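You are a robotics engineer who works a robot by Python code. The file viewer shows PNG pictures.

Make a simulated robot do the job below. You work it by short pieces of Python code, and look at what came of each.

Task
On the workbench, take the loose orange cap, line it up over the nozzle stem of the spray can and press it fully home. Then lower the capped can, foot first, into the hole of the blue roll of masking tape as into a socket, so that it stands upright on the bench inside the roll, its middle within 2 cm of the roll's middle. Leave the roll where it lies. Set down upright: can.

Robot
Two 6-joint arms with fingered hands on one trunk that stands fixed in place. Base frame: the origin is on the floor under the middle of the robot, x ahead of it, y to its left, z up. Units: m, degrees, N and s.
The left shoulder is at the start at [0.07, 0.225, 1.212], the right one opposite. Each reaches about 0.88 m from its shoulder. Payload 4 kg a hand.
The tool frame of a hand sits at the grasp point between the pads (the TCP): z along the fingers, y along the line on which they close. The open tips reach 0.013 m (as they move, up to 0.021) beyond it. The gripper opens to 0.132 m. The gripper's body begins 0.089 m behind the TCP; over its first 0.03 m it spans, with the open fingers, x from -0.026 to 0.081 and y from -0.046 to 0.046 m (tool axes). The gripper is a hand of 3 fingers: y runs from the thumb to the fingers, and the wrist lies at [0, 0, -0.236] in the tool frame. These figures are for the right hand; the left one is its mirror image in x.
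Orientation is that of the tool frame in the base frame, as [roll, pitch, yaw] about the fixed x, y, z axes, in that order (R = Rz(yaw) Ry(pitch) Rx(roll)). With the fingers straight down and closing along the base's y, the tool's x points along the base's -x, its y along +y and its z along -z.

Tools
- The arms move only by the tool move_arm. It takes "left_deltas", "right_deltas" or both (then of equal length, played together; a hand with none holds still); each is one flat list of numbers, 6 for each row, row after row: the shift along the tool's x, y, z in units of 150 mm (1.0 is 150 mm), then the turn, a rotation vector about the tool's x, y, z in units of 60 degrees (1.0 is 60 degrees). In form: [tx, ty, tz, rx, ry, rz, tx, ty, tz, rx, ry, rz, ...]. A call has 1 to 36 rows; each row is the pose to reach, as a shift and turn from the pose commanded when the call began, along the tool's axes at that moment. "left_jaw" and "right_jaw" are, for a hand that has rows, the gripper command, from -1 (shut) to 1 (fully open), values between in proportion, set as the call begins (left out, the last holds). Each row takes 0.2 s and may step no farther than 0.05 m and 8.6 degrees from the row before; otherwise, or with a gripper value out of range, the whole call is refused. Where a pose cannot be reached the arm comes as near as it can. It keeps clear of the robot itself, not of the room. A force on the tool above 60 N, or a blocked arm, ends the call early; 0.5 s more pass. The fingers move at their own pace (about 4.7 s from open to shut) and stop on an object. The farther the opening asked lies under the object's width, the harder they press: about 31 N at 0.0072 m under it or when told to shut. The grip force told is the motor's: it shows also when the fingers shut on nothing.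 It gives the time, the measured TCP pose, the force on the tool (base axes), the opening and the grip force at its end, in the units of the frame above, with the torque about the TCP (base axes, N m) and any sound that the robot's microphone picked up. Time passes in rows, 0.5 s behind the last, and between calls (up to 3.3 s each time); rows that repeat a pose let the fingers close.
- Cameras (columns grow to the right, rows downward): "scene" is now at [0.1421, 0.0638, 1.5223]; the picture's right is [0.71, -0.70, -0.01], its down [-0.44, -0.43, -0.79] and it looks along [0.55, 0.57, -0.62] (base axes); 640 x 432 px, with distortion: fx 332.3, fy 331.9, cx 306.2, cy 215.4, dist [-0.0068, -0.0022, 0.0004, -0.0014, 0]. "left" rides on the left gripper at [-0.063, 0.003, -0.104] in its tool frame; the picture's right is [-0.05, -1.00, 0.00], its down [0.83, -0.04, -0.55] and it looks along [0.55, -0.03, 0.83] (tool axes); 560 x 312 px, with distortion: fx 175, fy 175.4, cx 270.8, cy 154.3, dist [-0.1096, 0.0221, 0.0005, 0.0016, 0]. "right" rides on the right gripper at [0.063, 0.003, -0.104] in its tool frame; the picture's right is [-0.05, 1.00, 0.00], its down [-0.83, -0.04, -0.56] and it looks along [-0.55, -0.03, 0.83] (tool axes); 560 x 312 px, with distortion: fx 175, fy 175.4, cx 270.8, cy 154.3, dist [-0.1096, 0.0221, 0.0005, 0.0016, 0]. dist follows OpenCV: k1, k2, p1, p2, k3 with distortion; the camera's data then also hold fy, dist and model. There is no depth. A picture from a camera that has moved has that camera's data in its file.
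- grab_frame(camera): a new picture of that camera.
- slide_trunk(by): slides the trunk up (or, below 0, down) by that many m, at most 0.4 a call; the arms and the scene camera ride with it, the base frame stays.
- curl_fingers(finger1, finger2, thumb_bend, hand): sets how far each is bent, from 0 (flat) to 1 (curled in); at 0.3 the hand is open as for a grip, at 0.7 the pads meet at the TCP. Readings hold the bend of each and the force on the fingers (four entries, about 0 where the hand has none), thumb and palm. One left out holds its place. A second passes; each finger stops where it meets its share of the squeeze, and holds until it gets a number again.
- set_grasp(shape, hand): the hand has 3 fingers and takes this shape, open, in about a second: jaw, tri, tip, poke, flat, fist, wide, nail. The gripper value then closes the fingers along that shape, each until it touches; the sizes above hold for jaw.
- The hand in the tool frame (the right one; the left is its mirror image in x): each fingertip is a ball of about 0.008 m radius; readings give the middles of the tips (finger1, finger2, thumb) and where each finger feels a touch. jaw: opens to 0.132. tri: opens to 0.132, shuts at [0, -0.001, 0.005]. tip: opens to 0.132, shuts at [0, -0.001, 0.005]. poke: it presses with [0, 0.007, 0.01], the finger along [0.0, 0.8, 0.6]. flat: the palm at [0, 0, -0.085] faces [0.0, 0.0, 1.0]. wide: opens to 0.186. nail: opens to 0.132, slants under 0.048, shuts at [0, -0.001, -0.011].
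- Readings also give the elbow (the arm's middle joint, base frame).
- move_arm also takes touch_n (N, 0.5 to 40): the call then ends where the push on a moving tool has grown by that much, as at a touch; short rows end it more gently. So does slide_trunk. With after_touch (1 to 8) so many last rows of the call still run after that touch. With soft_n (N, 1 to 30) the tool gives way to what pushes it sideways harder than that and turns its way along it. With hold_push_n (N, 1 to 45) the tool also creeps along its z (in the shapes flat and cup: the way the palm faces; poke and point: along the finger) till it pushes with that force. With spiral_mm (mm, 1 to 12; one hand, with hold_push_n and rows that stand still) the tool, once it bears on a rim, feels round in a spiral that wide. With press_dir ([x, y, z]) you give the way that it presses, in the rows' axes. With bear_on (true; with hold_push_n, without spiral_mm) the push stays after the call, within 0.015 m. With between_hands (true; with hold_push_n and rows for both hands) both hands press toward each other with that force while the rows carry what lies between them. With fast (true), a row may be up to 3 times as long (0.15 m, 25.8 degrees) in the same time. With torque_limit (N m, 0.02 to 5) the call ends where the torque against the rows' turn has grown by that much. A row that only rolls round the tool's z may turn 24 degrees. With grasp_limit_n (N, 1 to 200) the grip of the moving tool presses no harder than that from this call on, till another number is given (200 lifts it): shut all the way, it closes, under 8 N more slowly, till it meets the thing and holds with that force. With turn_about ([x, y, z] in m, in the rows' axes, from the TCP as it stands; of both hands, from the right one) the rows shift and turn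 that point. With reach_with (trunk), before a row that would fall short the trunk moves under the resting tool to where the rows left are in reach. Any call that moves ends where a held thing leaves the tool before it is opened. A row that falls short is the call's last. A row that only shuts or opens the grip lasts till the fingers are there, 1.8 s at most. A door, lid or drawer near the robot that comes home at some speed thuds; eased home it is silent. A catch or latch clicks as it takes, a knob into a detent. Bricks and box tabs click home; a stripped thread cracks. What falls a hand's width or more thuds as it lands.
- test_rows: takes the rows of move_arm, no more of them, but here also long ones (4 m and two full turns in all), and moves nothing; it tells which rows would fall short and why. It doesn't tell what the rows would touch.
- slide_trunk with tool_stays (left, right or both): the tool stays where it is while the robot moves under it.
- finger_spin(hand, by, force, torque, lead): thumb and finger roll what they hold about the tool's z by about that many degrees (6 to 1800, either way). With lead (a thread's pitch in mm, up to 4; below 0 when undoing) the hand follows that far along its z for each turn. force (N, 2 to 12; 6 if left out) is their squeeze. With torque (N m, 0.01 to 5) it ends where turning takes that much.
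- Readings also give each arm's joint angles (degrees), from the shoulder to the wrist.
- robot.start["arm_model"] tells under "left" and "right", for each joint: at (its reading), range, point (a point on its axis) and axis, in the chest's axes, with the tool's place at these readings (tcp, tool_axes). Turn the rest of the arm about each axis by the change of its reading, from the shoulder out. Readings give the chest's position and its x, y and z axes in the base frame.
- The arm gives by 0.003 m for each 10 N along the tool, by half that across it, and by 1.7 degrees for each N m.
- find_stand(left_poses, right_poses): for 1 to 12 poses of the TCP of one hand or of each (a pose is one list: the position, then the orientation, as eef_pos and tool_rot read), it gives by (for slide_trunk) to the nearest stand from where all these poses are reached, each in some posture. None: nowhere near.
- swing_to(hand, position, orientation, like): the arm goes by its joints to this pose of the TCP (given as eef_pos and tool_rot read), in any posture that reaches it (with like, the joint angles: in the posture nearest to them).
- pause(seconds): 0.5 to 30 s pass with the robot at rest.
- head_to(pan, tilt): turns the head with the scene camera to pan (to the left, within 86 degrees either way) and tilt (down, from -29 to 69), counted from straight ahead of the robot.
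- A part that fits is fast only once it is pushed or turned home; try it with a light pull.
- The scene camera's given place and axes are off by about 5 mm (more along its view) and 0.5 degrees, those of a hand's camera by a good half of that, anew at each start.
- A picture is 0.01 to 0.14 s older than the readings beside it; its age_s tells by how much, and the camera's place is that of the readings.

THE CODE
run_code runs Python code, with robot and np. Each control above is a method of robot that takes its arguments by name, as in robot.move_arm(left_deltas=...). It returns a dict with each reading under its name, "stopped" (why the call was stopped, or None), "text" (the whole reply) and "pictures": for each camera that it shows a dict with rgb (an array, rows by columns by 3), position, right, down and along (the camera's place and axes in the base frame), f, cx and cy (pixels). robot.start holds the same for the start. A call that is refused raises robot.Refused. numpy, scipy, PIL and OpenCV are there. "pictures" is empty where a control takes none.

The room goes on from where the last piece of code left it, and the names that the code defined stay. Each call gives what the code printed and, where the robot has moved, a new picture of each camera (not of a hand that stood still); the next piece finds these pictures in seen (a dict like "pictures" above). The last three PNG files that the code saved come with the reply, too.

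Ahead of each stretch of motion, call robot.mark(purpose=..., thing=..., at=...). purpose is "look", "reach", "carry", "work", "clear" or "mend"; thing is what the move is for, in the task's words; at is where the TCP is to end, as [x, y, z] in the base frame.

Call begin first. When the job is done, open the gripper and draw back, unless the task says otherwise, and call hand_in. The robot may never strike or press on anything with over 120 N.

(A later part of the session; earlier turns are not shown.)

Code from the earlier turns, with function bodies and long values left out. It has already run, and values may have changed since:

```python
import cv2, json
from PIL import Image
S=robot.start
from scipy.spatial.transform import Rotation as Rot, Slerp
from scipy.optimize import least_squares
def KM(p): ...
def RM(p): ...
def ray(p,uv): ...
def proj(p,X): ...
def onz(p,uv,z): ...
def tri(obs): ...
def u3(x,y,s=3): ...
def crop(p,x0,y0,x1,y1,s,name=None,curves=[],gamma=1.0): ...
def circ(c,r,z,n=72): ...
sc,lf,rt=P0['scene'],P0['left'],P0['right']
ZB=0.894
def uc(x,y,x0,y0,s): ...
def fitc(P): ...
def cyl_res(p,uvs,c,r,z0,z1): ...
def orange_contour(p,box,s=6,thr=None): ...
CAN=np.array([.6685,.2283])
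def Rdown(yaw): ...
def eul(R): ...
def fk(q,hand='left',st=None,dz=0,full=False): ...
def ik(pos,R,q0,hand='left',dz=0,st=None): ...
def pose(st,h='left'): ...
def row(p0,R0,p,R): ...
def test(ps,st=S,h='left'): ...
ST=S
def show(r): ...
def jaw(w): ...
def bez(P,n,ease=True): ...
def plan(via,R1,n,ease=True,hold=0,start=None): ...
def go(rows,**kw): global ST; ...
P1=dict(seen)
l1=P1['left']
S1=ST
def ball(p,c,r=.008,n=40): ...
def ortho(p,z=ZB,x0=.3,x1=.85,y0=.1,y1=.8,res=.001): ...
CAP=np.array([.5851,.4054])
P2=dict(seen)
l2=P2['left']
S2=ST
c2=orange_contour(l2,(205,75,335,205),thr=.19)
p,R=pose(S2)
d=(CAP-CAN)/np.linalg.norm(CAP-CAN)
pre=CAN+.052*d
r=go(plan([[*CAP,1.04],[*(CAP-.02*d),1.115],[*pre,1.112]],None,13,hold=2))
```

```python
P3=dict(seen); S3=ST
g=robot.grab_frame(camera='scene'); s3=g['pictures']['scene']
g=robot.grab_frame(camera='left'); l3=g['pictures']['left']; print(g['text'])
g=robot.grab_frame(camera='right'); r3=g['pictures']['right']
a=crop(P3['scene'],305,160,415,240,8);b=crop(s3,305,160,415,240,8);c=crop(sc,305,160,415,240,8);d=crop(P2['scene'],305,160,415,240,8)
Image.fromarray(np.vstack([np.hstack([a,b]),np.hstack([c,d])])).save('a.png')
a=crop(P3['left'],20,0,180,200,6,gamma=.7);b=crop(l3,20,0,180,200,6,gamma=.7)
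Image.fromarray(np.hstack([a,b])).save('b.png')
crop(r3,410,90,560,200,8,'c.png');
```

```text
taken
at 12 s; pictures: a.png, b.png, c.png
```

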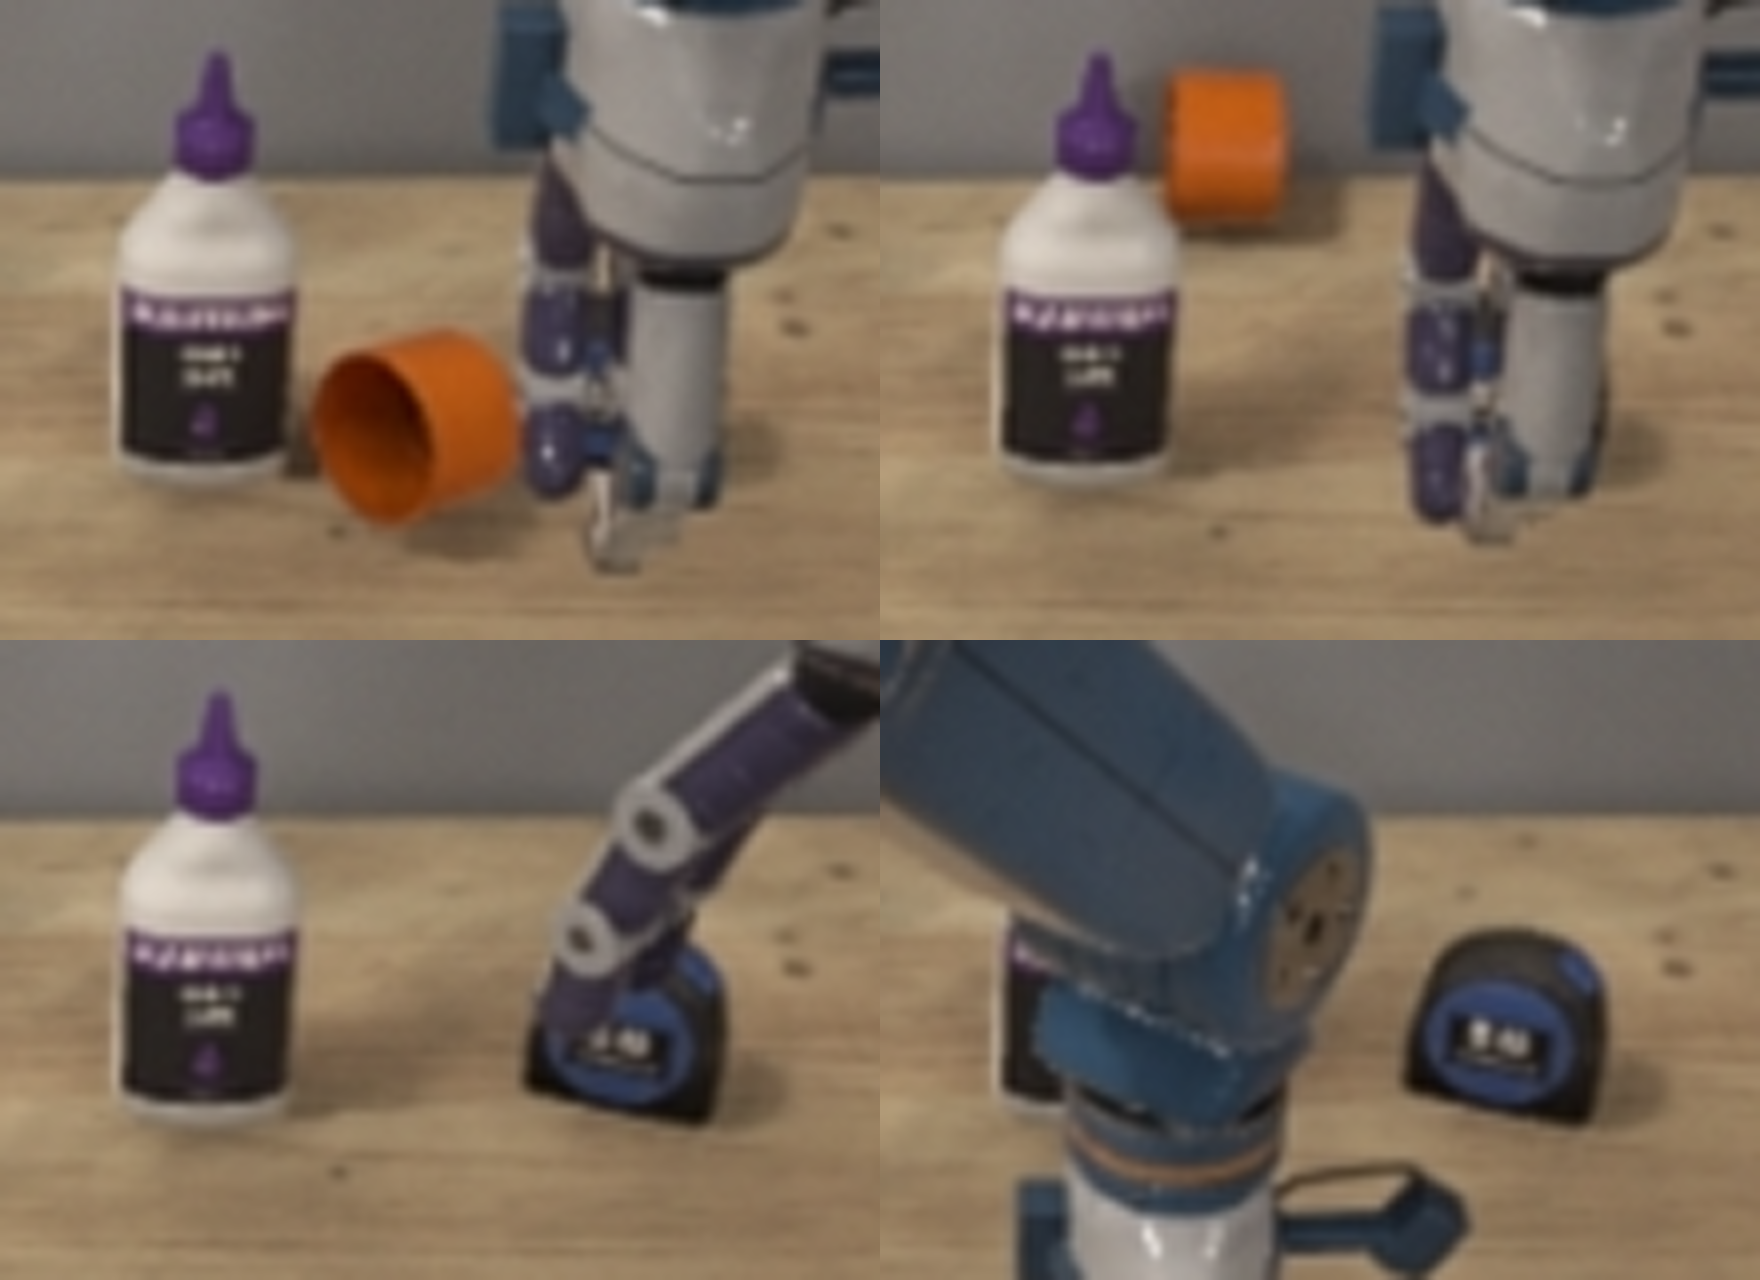

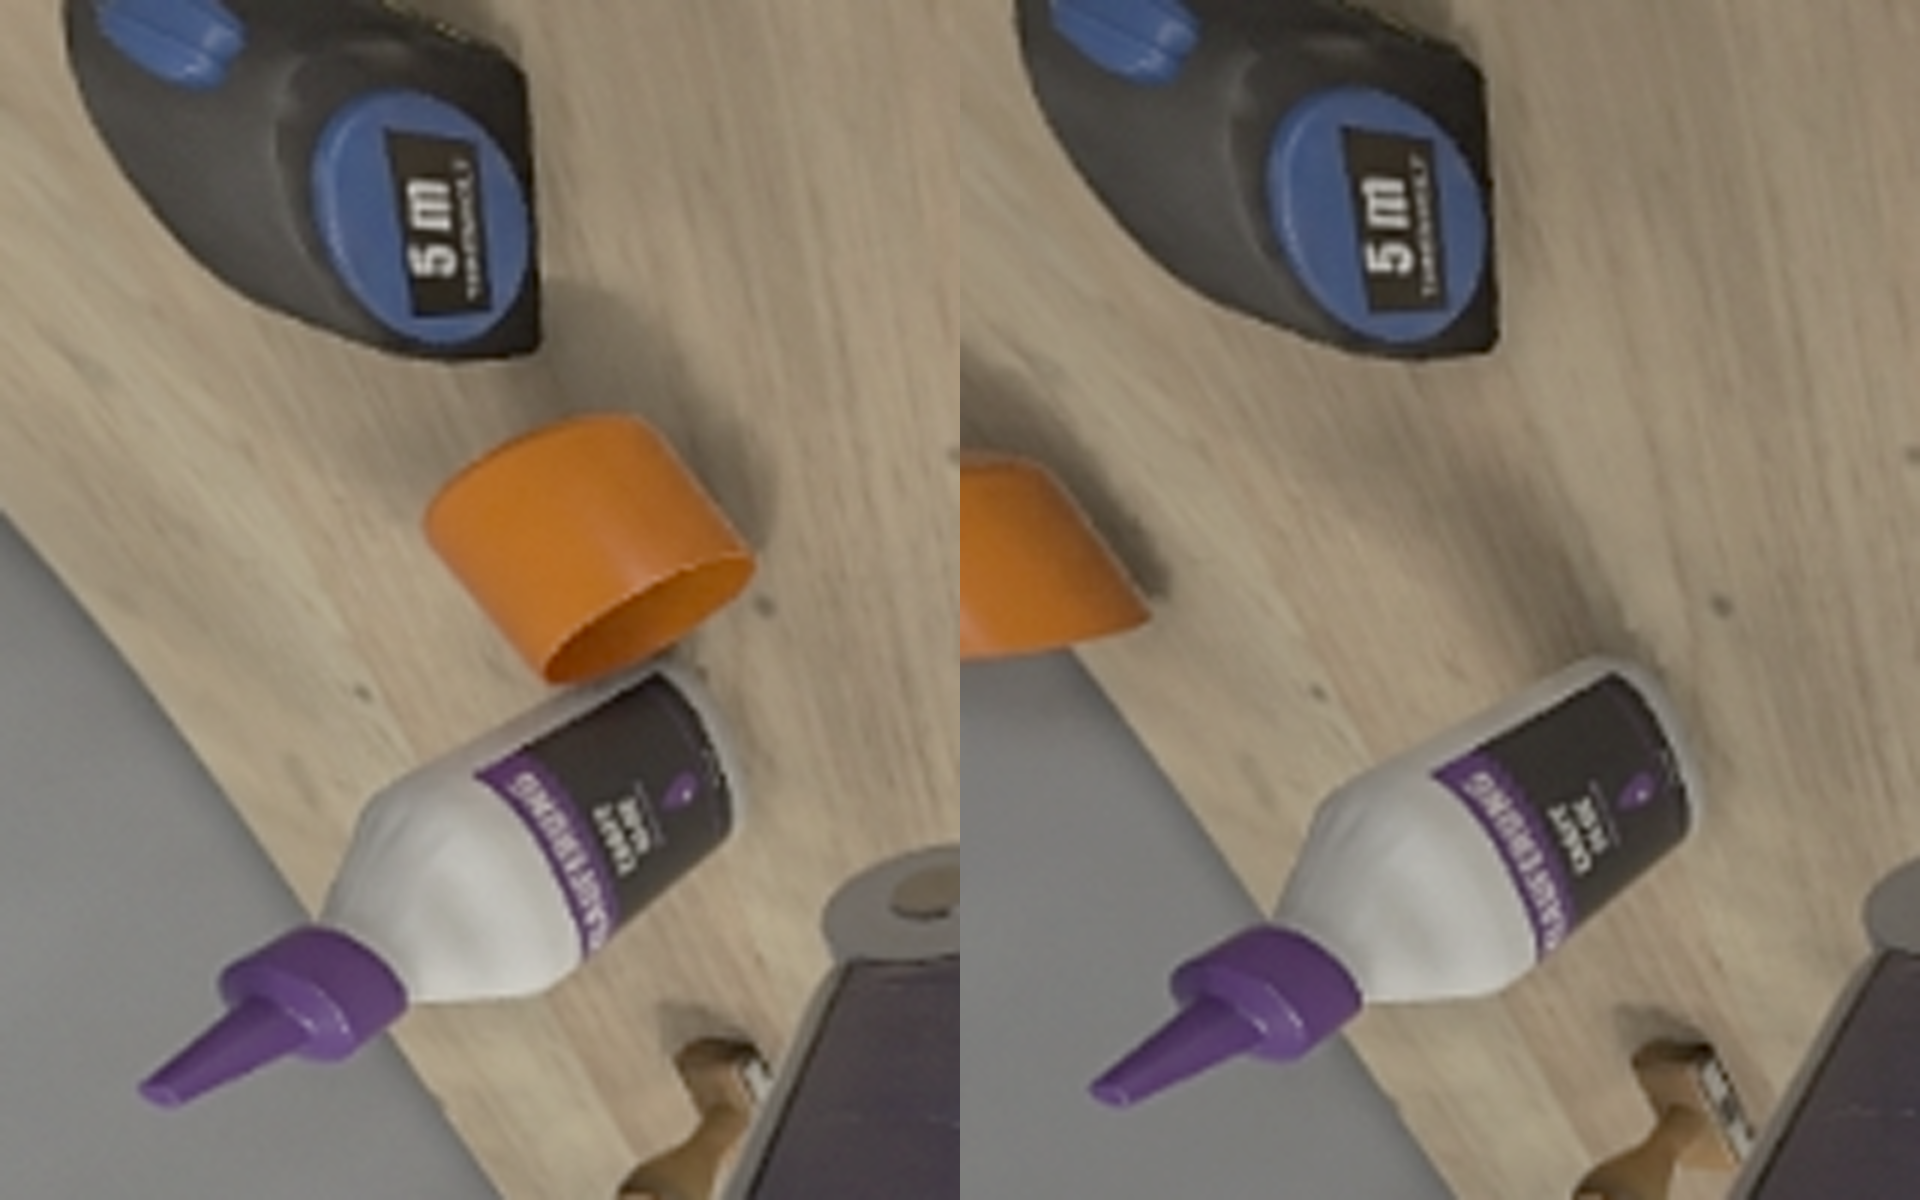

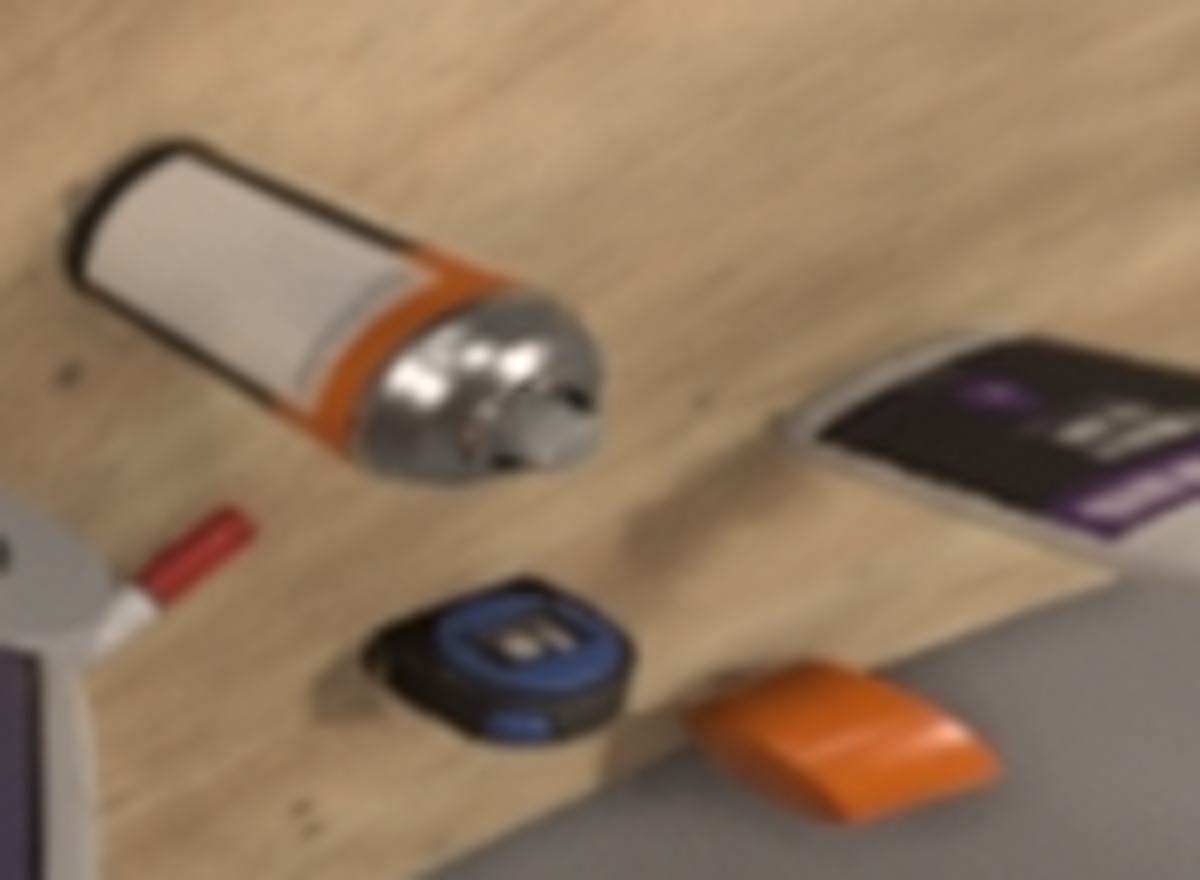

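```python
g=robot.grab_frame(camera='scene'); s4=g['pictures']['scene']
g=robot.grab_frame(camera='left'); l4=g['pictures']['left']
g=robot.grab_frame(camera='right'); r4=g['pictures']['right']
print(s4['position'],s4['along'],l4['position'])
def lying_res(p,uvs,c,az,r=.032,h=.043):
    ax=np.array([np.cos(az),np.sin(az),0]);e1=np.array([-np.sin(az),np.cos(az),0]);e2=np.array([0,0,1.]);out=[]
    for uv in uvs:
        o,d=ray(p,uv);t0=(c-o)@d;P=o+np.outer(np.linspace(t0-.06,t0+.06,241),d)-c
        a=np.abs(P@ax)-h/2;b=np.hypot(P@e1,P@e2)-r
        sd=np.where((a>0)&(b>0),np.hypot(a,b),np.maximum(a,b));out.append(sd.min())
    return np.array(out)
k1=orange_contour(s4,(330,160,370,200));k2=orange_contour(l4,(0,60,70,125));k3=orange_contour(r4,(485,160,545,200))
k2=[u for u in k2 if u[0]>1]
for obs in ([(s4,k1)],[(l4,k2)],[(r4,k3)],[(s4,k1),(l4,k2)]):
    r=least_squares(lambda v:np.concatenate([lying_res(p,k,np.array([v[0],v[1],ZB+.032]),v[2]) for p,k in obs]),[.9,.67,2.35],diff_step=1e-4);print(r.x[:2],np.degrees(r.x[2]),np.std(r.fun))
print('wall',onz(s4,(260,182),ZB),onz(s4,(530,181.5),ZB))
Image.fromarray(s4['rgb']).resize((1920,1296),Image.LANCZOS).save('a.png')
crop(l4,0,0,560,312,3,'b.png',gamma=.75);
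```

```text
[0.1422 0.0638 1.5223] [ 0.5484  0.5661 -0.6155] [0.6622 0.2907 1.2068]
[0.9156 0.6578] 138.29660319693826 0.000870474319214112
[0.9253 0.6644] 133.06191325671776 0.00037516190122641
[0.9315 0.656 ] 58.60210304161436 0.0014590879176815377
[0.9197 0.6599] 137.4871304595605 0.002036577756569815
wall [0.723  0.8953 0.894 ] [1.3853 0.2181 0.894 ]
at 12 s; pictures: a.png, b.png
```

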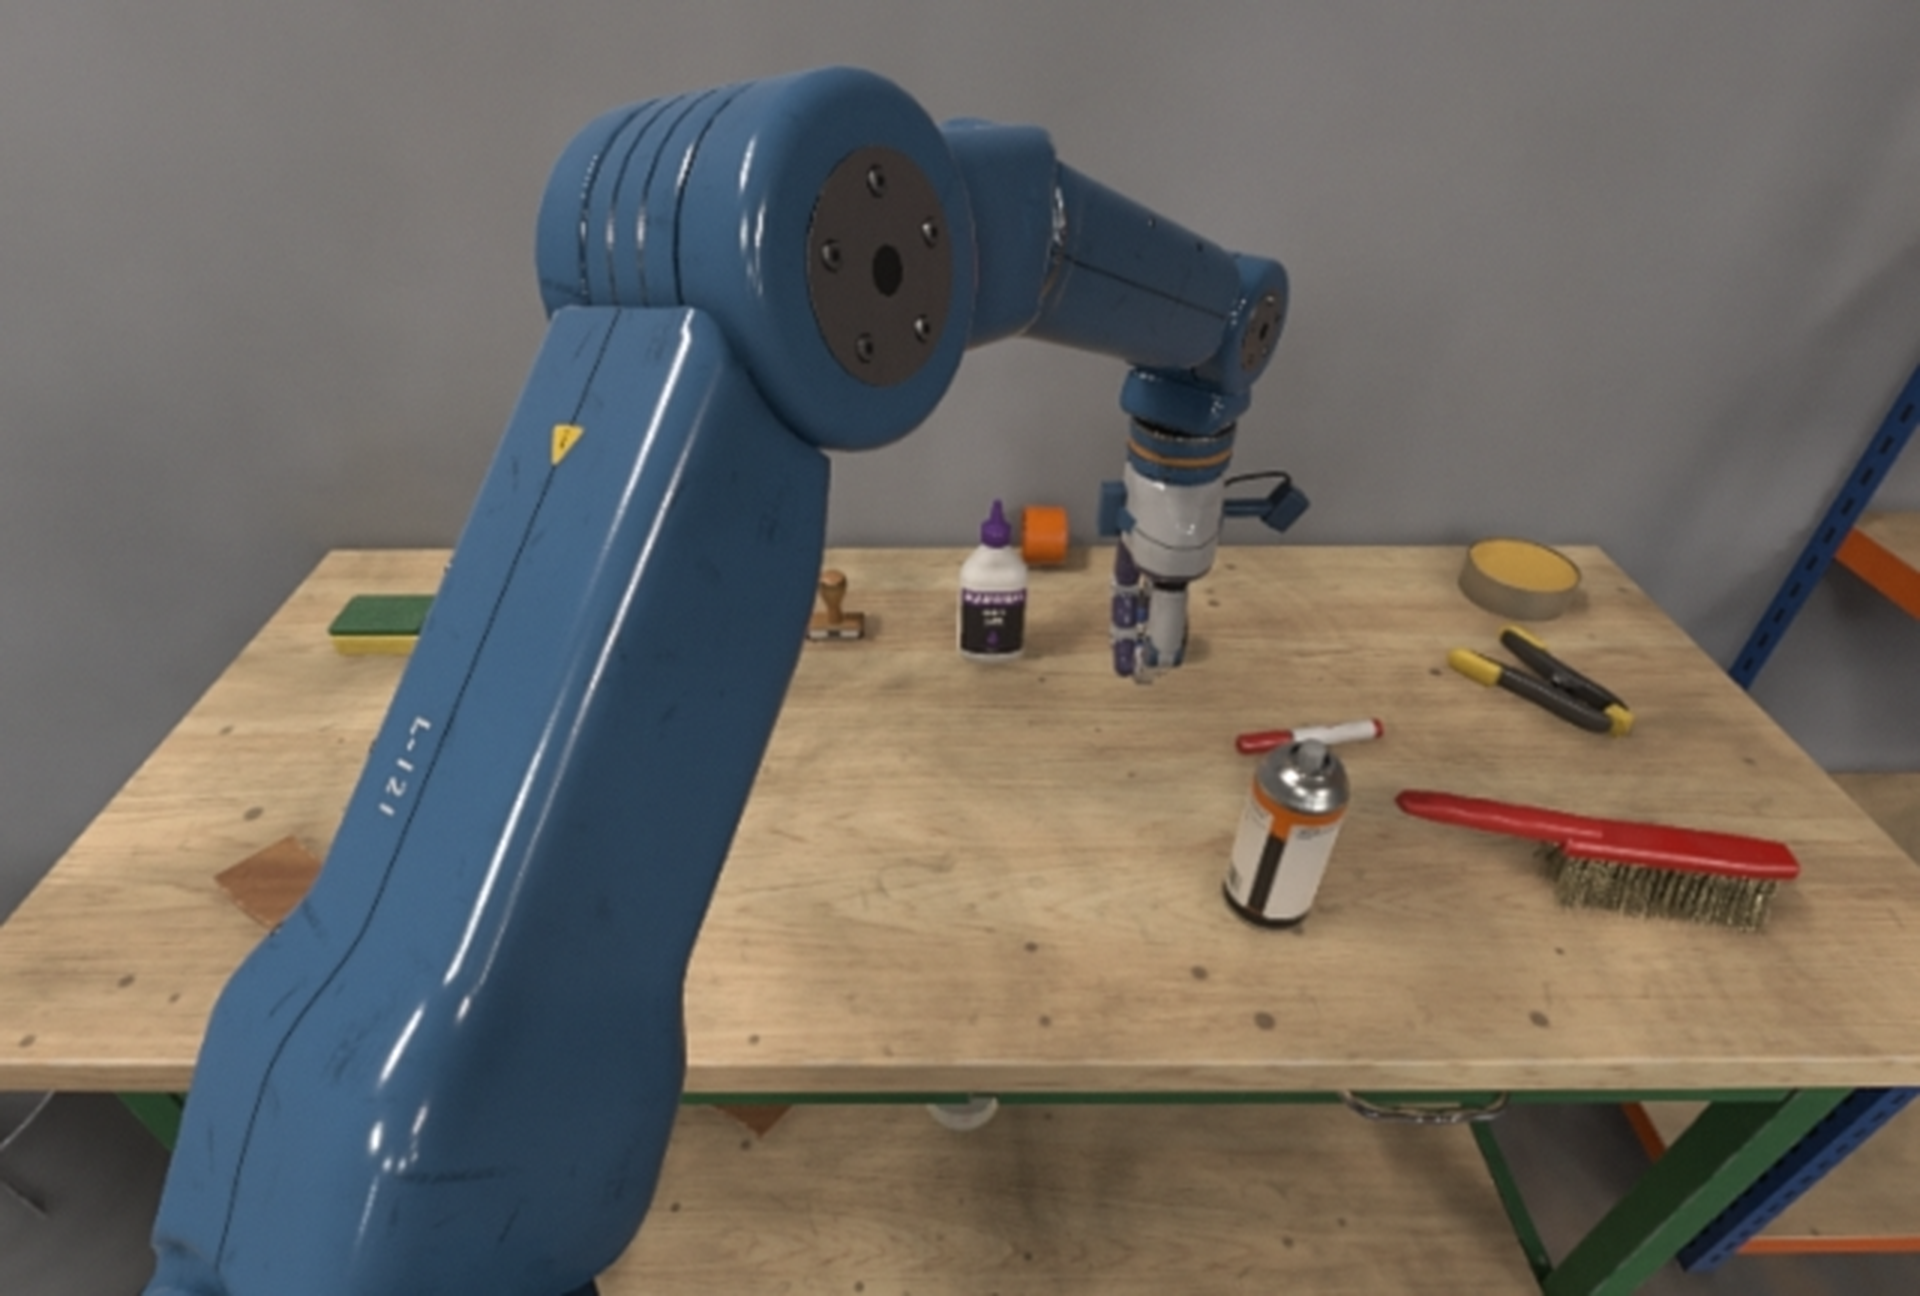

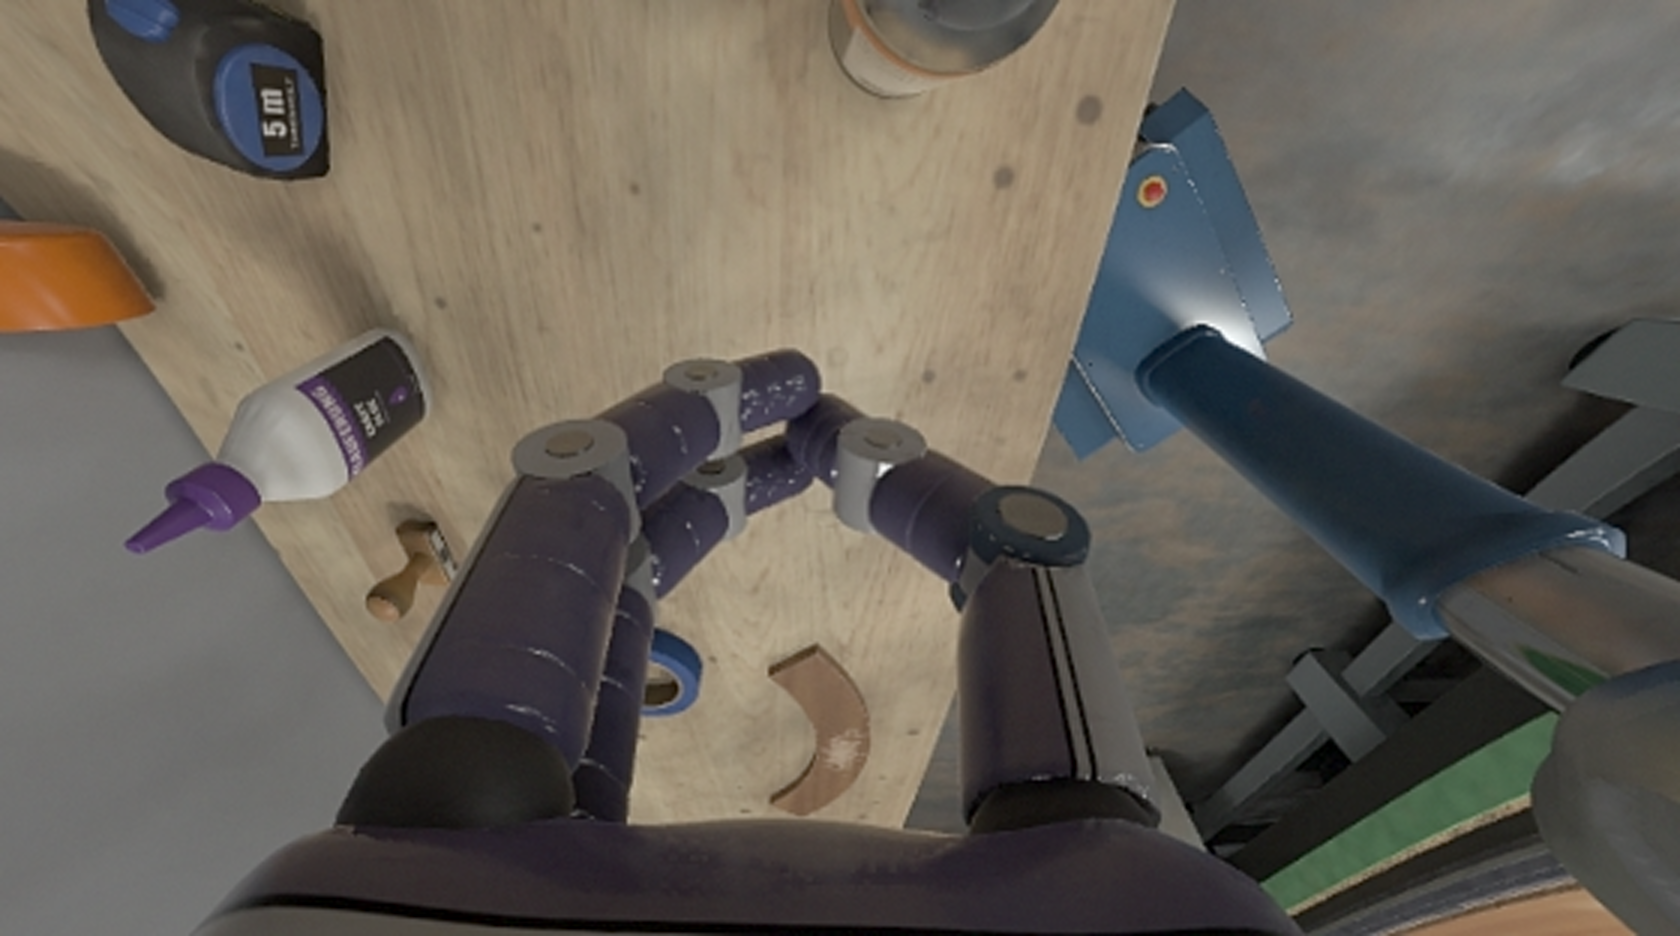

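```python
import copy
for st in (S,S1,S2,S3):
    p,R,pts=fk(st['left_joint angles'],st=st,full=True); pm,Rm=pose(st)
    C=np.array(st['chest axes']).T
    print((pm-p),'dbl',pm-C@p,np.degrees((Rm*(Rot.from_matrix(C)*R).inv()).as_rotvec()),'elbow',np.array(st['left_elbow'])-pts[3],np.array(st['left_elbow'])-C@pts[3])
def Rz_(zdir,ydir):
    z=np.array(zdir,float);z/=np.linalg.norm(z);y=np.array(ydir,float);y-=z*(y@z);y/=np.linalg.norm(y);return Rot.from_matrix(np.c_[np.cross(y,z),y,z])
sh=np.array([.094,.225,1.211]);az=np.radians(27.5)
dv=np.array([np.cos(az),np.sin(az),-.12]);dv/=np.linalg.norm(dv)
for L in (.82,.85,.865,.88,.9,.93):
    print(L,test([(sh+dv*.75,Rz_(dv,[-.46,.89,0])),(sh+dv*L,Rz_(dv,[-.46,.89,0]))],st=ST))
```

```text
[ 0.0232  0.0011 -0.0089] dbl [0.0001 0.0011 0.0013] [-0.      0.0101  0.1   ] elbow [0.     0.0006 0.0023] [-0.0287  0.0006  0.0066]
[ 0.0173  0.0005 -0.0108] dbl [-0.0018  0.0005  0.0002] [ 0.1304  0.1665 -0.0226] elbow [-0.0036 -0.0018  0.0009] [-0.0304 -0.0018  0.0067]
[ 0.0173  0.0005 -0.0108] dbl [-0.0005  0.0005  0.0003] [0.068  0.1448 0.0389] elbow [-0.0008  0.0018  0.0006] [-0.027   0.0018  0.0069]
[ 0.0215  0.001  -0.011 ] dbl [-0.0002  0.0019  0.0006] [ 0.1314  0.0163 -0.1175] elbow [ 0.0021 -0.0008 -0.0011] [-0.026   0.0004  0.0045]
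0.82 left hand would fall short: row 1, 2 (row 1: joint 6 at its end (1 is at the shoulder); short by 0.09 m and 36.0 degrees; another posture of the arm reaches the last pose; with reach_with the robot looks for a place from which the rows are in reach)
left fingertips at the last pose, as now bent (base frame): [[0.817, 0.607, 1.124], [0.815, 0.605, 1.1], [0.819, 0.597, 1.112]]
0.85 left hand would fall short: row 1, 2 (row 1: joint 6 at its end (1 is at the shoulder); short by 0.09 m and 36.0 degrees; another posture of the arm reaches the last pose; with reach_with the robot looks for a place from which the rows are in reach)
left fingertips at the last pose, as now bent (base frame): [[0.844, 0.621, 1.12], [0.842, 0.618, 1.096], [0.845, 0.611, 1.109]]
0.865 left hand would fall short: row 1, 2 (row 1: joint 6 at its end (1 is at the shoulder); short by 0.09 m and 36.0 degrees; the last pose is in reach with the trunk moved by -0.05 m; with reach_with the robot looks for a place from which the rows are in reach)
left fingertips at the last pose, as now bent (base frame): [[0.857, 0.628, 1.118], [0.855, 0.625, 1.095], [0.858, 0.618, 1.107]]
0.88 left hand would fall short: row 1, 2 (row 1: joint 6 at its end (1 is at the shoulder); short by 0.09 m and 36.0 degrees; no clear posture reaches the last pose from here; with reach_with the robot looks for a place from which the rows are in reach)
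left fingertips at the last pose, as now bent (base frame): [[0.87, 0.634, 1.117], [0.868, 0.632, 1.093], [0.872, 0.625, 1.105]]
0.9 left hand would fall short: row 1, 2 (row 1: joint 6 at its end (1 is at the shoulder); short by 0.09 m and 36.0 degrees; no clear posture reaches the last pose from here; with reach_with the robot looks for a place from which the rows are in reach)
left fingertips at the last pose, as now bent (base frame): [[0.888, 0.644, 1.114], [0.886, 0.641, 1.091], [0.889, 0.634, 1.103]]
0.93 left hand would fall short: row 1, 2 (row 1: joint 6 at its end (1 is at the shoulder); short by 0.09 m and 36.0 degrees; no clear posture reaches the last pose from here; with reach_with the robot looks for a place from which the rows are in reach)
left fingertips at the last pose, as now bent (base frame): [[0.914, 0.657, 1.111], [0.912, 0.655, 1.087], [0.916, 0.648, 1.099]]
at 12 s; pictures: scene, left
```

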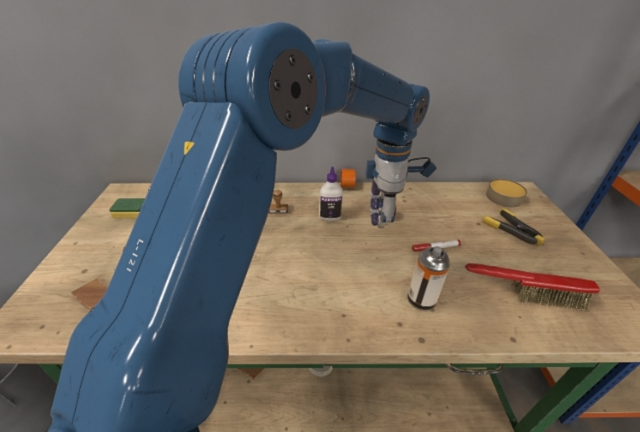

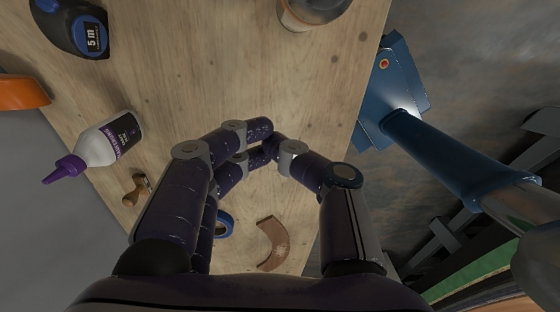

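```python
def avg(cam,n=6):
    ps=[robot.grab_frame(camera=cam)['pictures'][cam] for _ in range(n)]
    p=dict(ps[-1]);p['rgb']=np.mean([q['rgb'] for q in ps],0).round().astype(np.uint8);return p
s4=avg('scene');r4=avg('right');l4=avg('left')
crop(s4,455,245,615,320,11,'a.png');crop(r4,305,140,395,215,12,'b.png')
for z in (.01,.025,.04,.05):
    print(z,[onz(s4,u3(*uv),ZB+z)[:2] for uv in [(1397,800),(1570,825),(1797,858)]])
print([onz(s4,u3(*uv),ZB)[:2] for uv in [(1562,905),(1768,930)]])
```

```text
0.01 [array([0.8262, 0.1984]), array([0.898 , 0.0857]), array([ 0.9866, -0.0539])]
0.025 [array([0.8096, 0.1951]), array([0.8796, 0.0852]), array([ 0.9661, -0.0511])]
0.04 [array([0.793 , 0.1919]), array([0.8613, 0.0847]), array([ 0.9456, -0.0482])]
0.05 [array([0.782 , 0.1897]), array([0.8491, 0.0843]), array([ 0.932 , -0.0463])]
[array([0.8201, 0.0623]), array([ 0.9036, -0.0556])]
at 12 s; pictures: a.png, b.png
```

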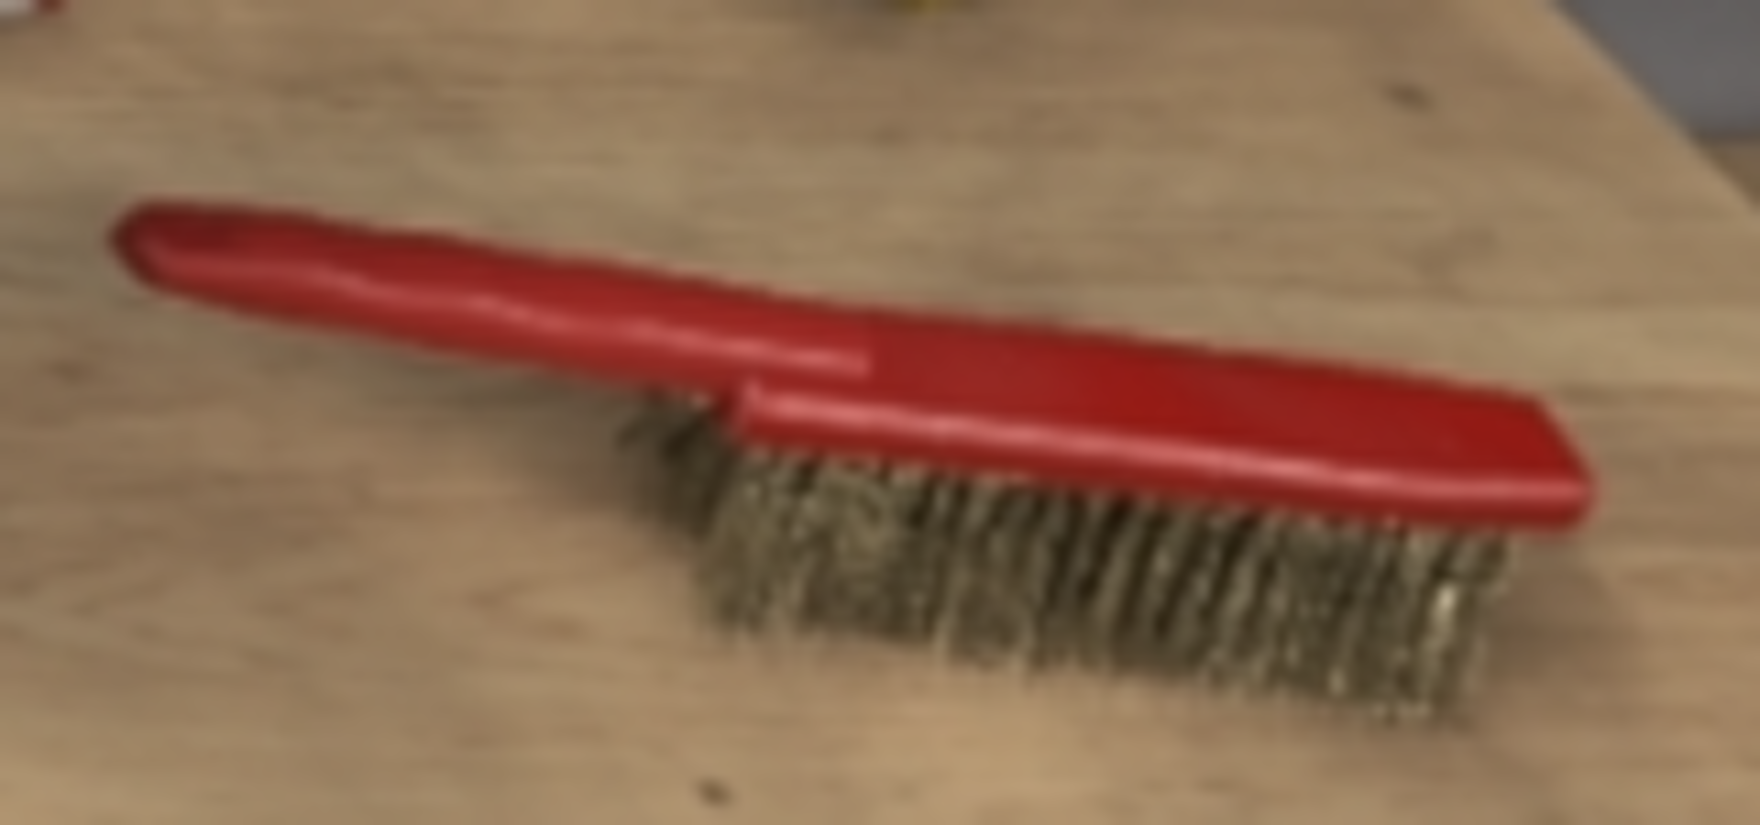

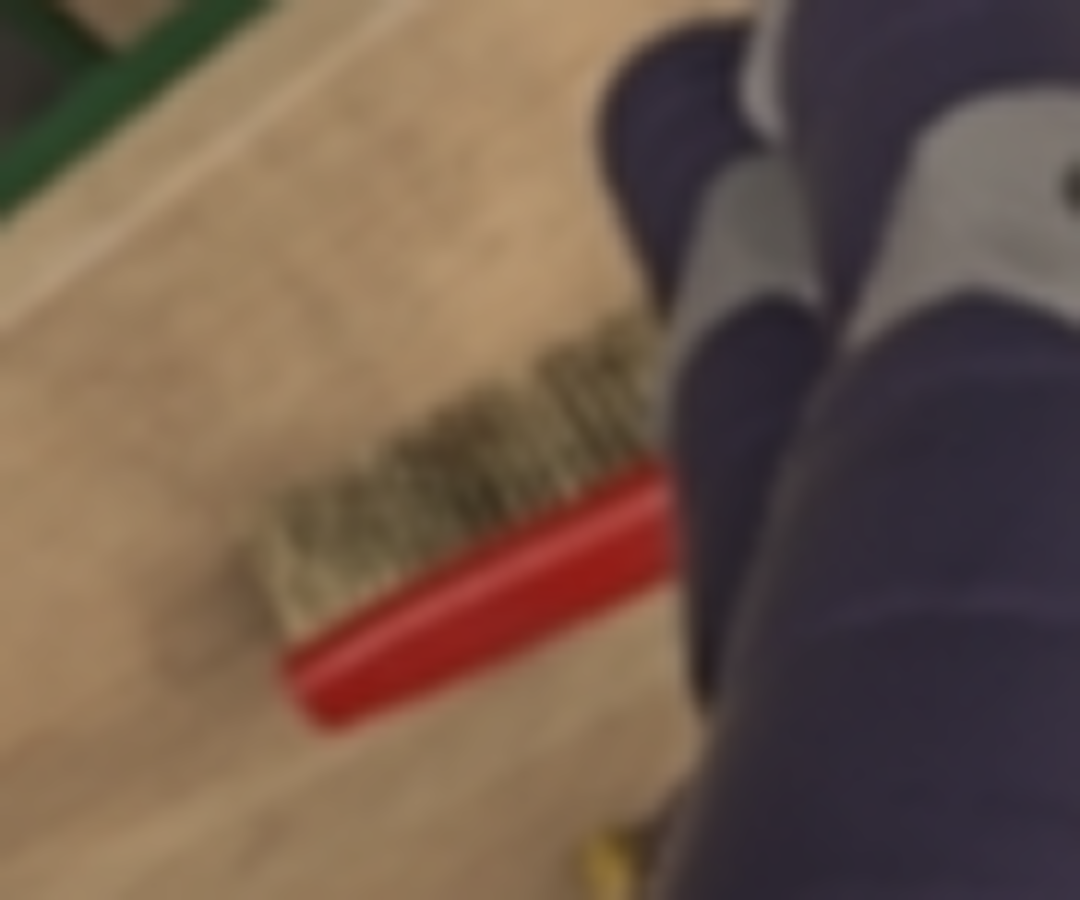

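```python
U=np.array([1,-1,0])/2**.5;V=np.array([1,1,0])/2**.5;Z=np.array([0,0,1.])
def uvz(p): return np.array([p@U,p@V,p[2]-ZB])
def W(u,v,z): return u*U+v*V+(z+ZB)*Z
print('brush tip near-top',tri([(s4,uc(1590,480,455,245,11)),(r4,uc(290,690,305,140,12))]))
print('brush tip far-top',tri([(s4,uc(1540,403,455,245,11)),(r4,uc(325,732,305,140,12))]))
X,e=tri([(s4,u3(997,503)),(l4,u3(133,547))]);print('glue tip',X,uvz(X),e)
print('glue base',[uvz(onz(l4,u3(*q),ZB)) for q in [(385,328),(420,355),(432,400)]],[uvz(onz(s4,u3(*q),ZB)) for q in [(959,652),(993,661),(1026,652)]])
print('tape base',[uvz(onz(l4,u3(*q),ZB)) for q in [(322,35),(329,175)]],[uvz(onz(P2['scene'],uc(*q,305,160,8),ZB)) for q in [(525,450),(712,485)]])
X,e=tri([(P2['scene'],uc(700,330,305,160,8)),(l4,u3(146,12))]);print('tape button',uvz(X),e)
a=crop(l4,245,205,300,280,14,gamma=.8);b=crop(P2['scene'],60,190,160,320,8);
Image.fromarray(np.hstack([a[:1040],b])).save('a.png')
Image.fromarray(np.hstack([ortho(l4,ZB+.015,0,.5,.45,1.05,.0007),ortho(l1,ZB+.015,0,.5,.45,1.05,.0007),ortho(P1['scene'],ZB+.015,0,.5,.45,1.05,.0007)])).save('b.png')
```

```text
brush tip near-top (array([ 0.9385, -0.0503,  0.9347]), [0.001, 0.001])
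brush tip far-top (array([ 0.9549, -0.0382,  0.9358]), [0.0017, 0.0017])
glue tip [0.7525 0.5881 1.0668] [0.1163 0.948  0.1728] [0.0032, 0.0032]
glue base [array([0.1476, 0.9493, 0.    ]), array([0.1289, 0.9304, 0.    ]), array([0.0951, 0.9333, 0.    ])] [array([0.0828, 0.9417, 0.    ]), array([0.1166, 0.9266, 0.    ]), array([0.1508, 0.9409, 0.    ])]
tape base [array([0.3035, 0.9261, 0.    ]), array([0.2393, 0.9506, 0.    ])] [array([0.2383, 0.9457, 0.    ]), array([0.3053, 0.9236, 0.    ])]
tape button [0.3003 0.9565 0.0481] [0.0001, 0.0001]
at 12 s; pictures: a.png
```

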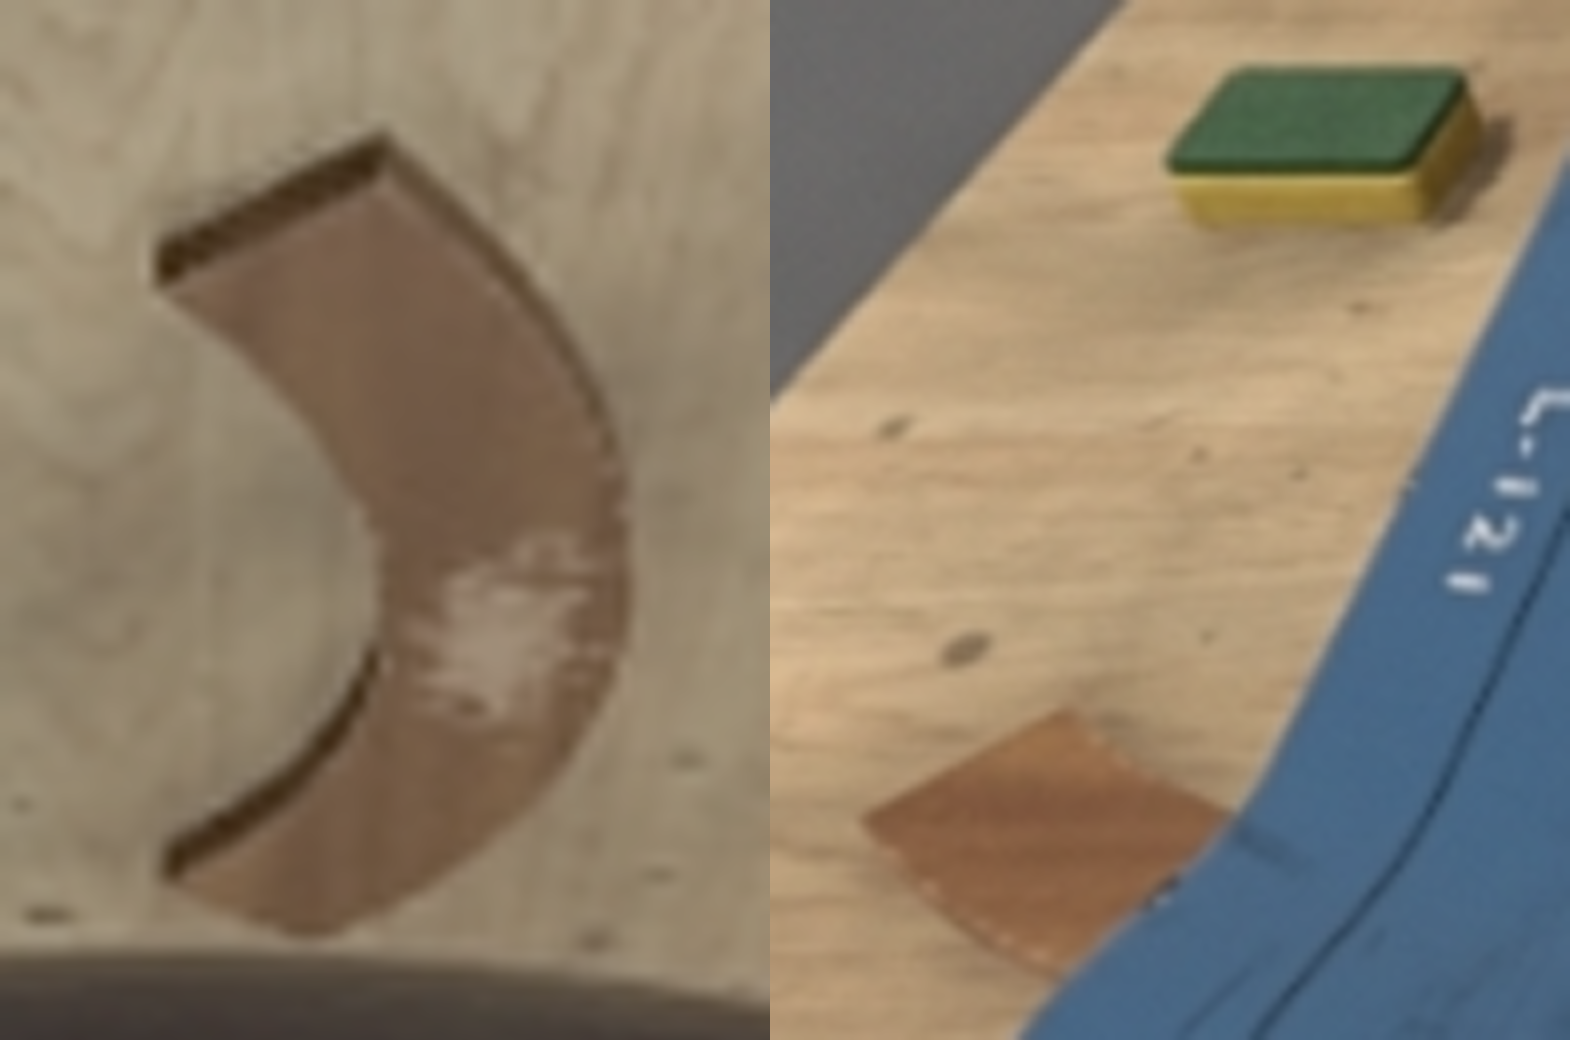

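View /workdir/runs/start0/b.png

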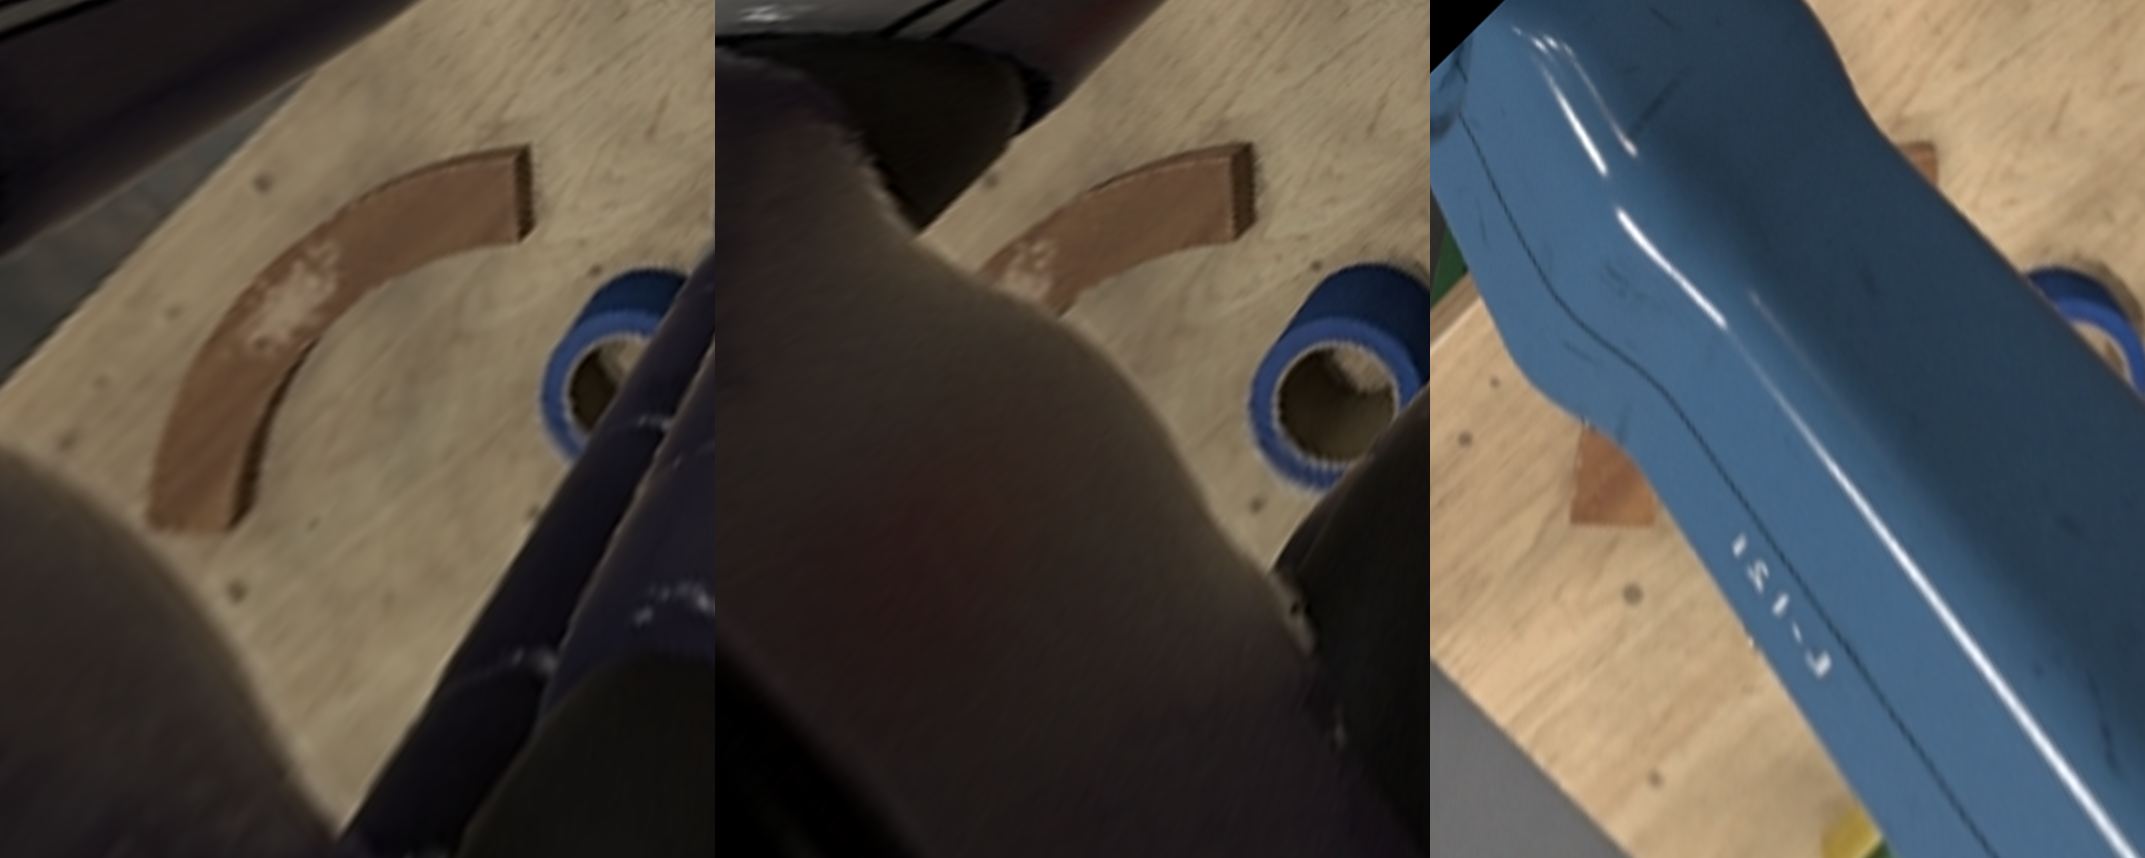

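```python
def free_res(p,uvs,c,ax,r=.032,h=.043):
    out=[]
    for uv in uvs:
        o,d=ray(p,uv);t0=(c-o)@d;P=o+np.outer(np.linspace(t0-.06,t0+.06,481),d)-c
        s=P@ax;a=np.abs(s)-h/2;b=np.sqrt(np.maximum((P**2).sum(1)-s**2,0))-r
        out.append(np.where((a>0)&(b>0),np.hypot(a,b),np.maximum(a,b)).min())
    return np.array(out)
def axv(az,el): return np.array([np.cos(az)*np.cos(el),np.sin(az)*np.cos(el),np.sin(el)])
m1=orange_contour(P3['scene'],(338,195,378,232));m2=orange_contour(P3['left'],(80,60,155,122))
r=least_squares(lambda v:np.r_[free_res(P3['scene'],m1,v[:3],axv(v[3],v[4]-1)),free_res(P3['left'],m2,v[:3],axv(v[3],v[4]-1))],[.75,.5,.95,2.9,1.],diff_step=1e-4)
print(uvz(r.x[:3]),np.degrees([r.x[3],r.x[4]-1]),np.std(r.fun),P3['scene']['age_s'],P3['left']['age_s'])
def orthoB(p,z=0,u0=-.1,u1=.5,v0=.5,v1=1.18,res=.001):
    A,B=np.meshgrid(np.arange(u0,u1,res),np.arange(v1,v0,-res));Wd=np.outer(A.ravel(),U)+np.outer(B.ravel(),V)+(ZB+z)*Z
    q=proj(p,Wd).astype(np.float32); c=(Wd-p['position'])@RM(p); q[(c[:,2]<0.01)|(np.hypot(c[:,0],c[:,1])>2.4*c[:,2])]=-10
    return cv2.remap(p['rgb'],q[:,0].reshape(A.shape),q[:,1].reshape(A.shape),cv2.INTER_CUBIC)
Image.fromarray(np.hstack([orthoB(s4),orthoB(l4),orthoB(r4)])).save('a.png')
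```

```text
[0.1908 0.9252 0.0298] [174.2488  11.2995] 0.0018434896612551006 0.075 0.068
at 12 s; pictures: a.png
```

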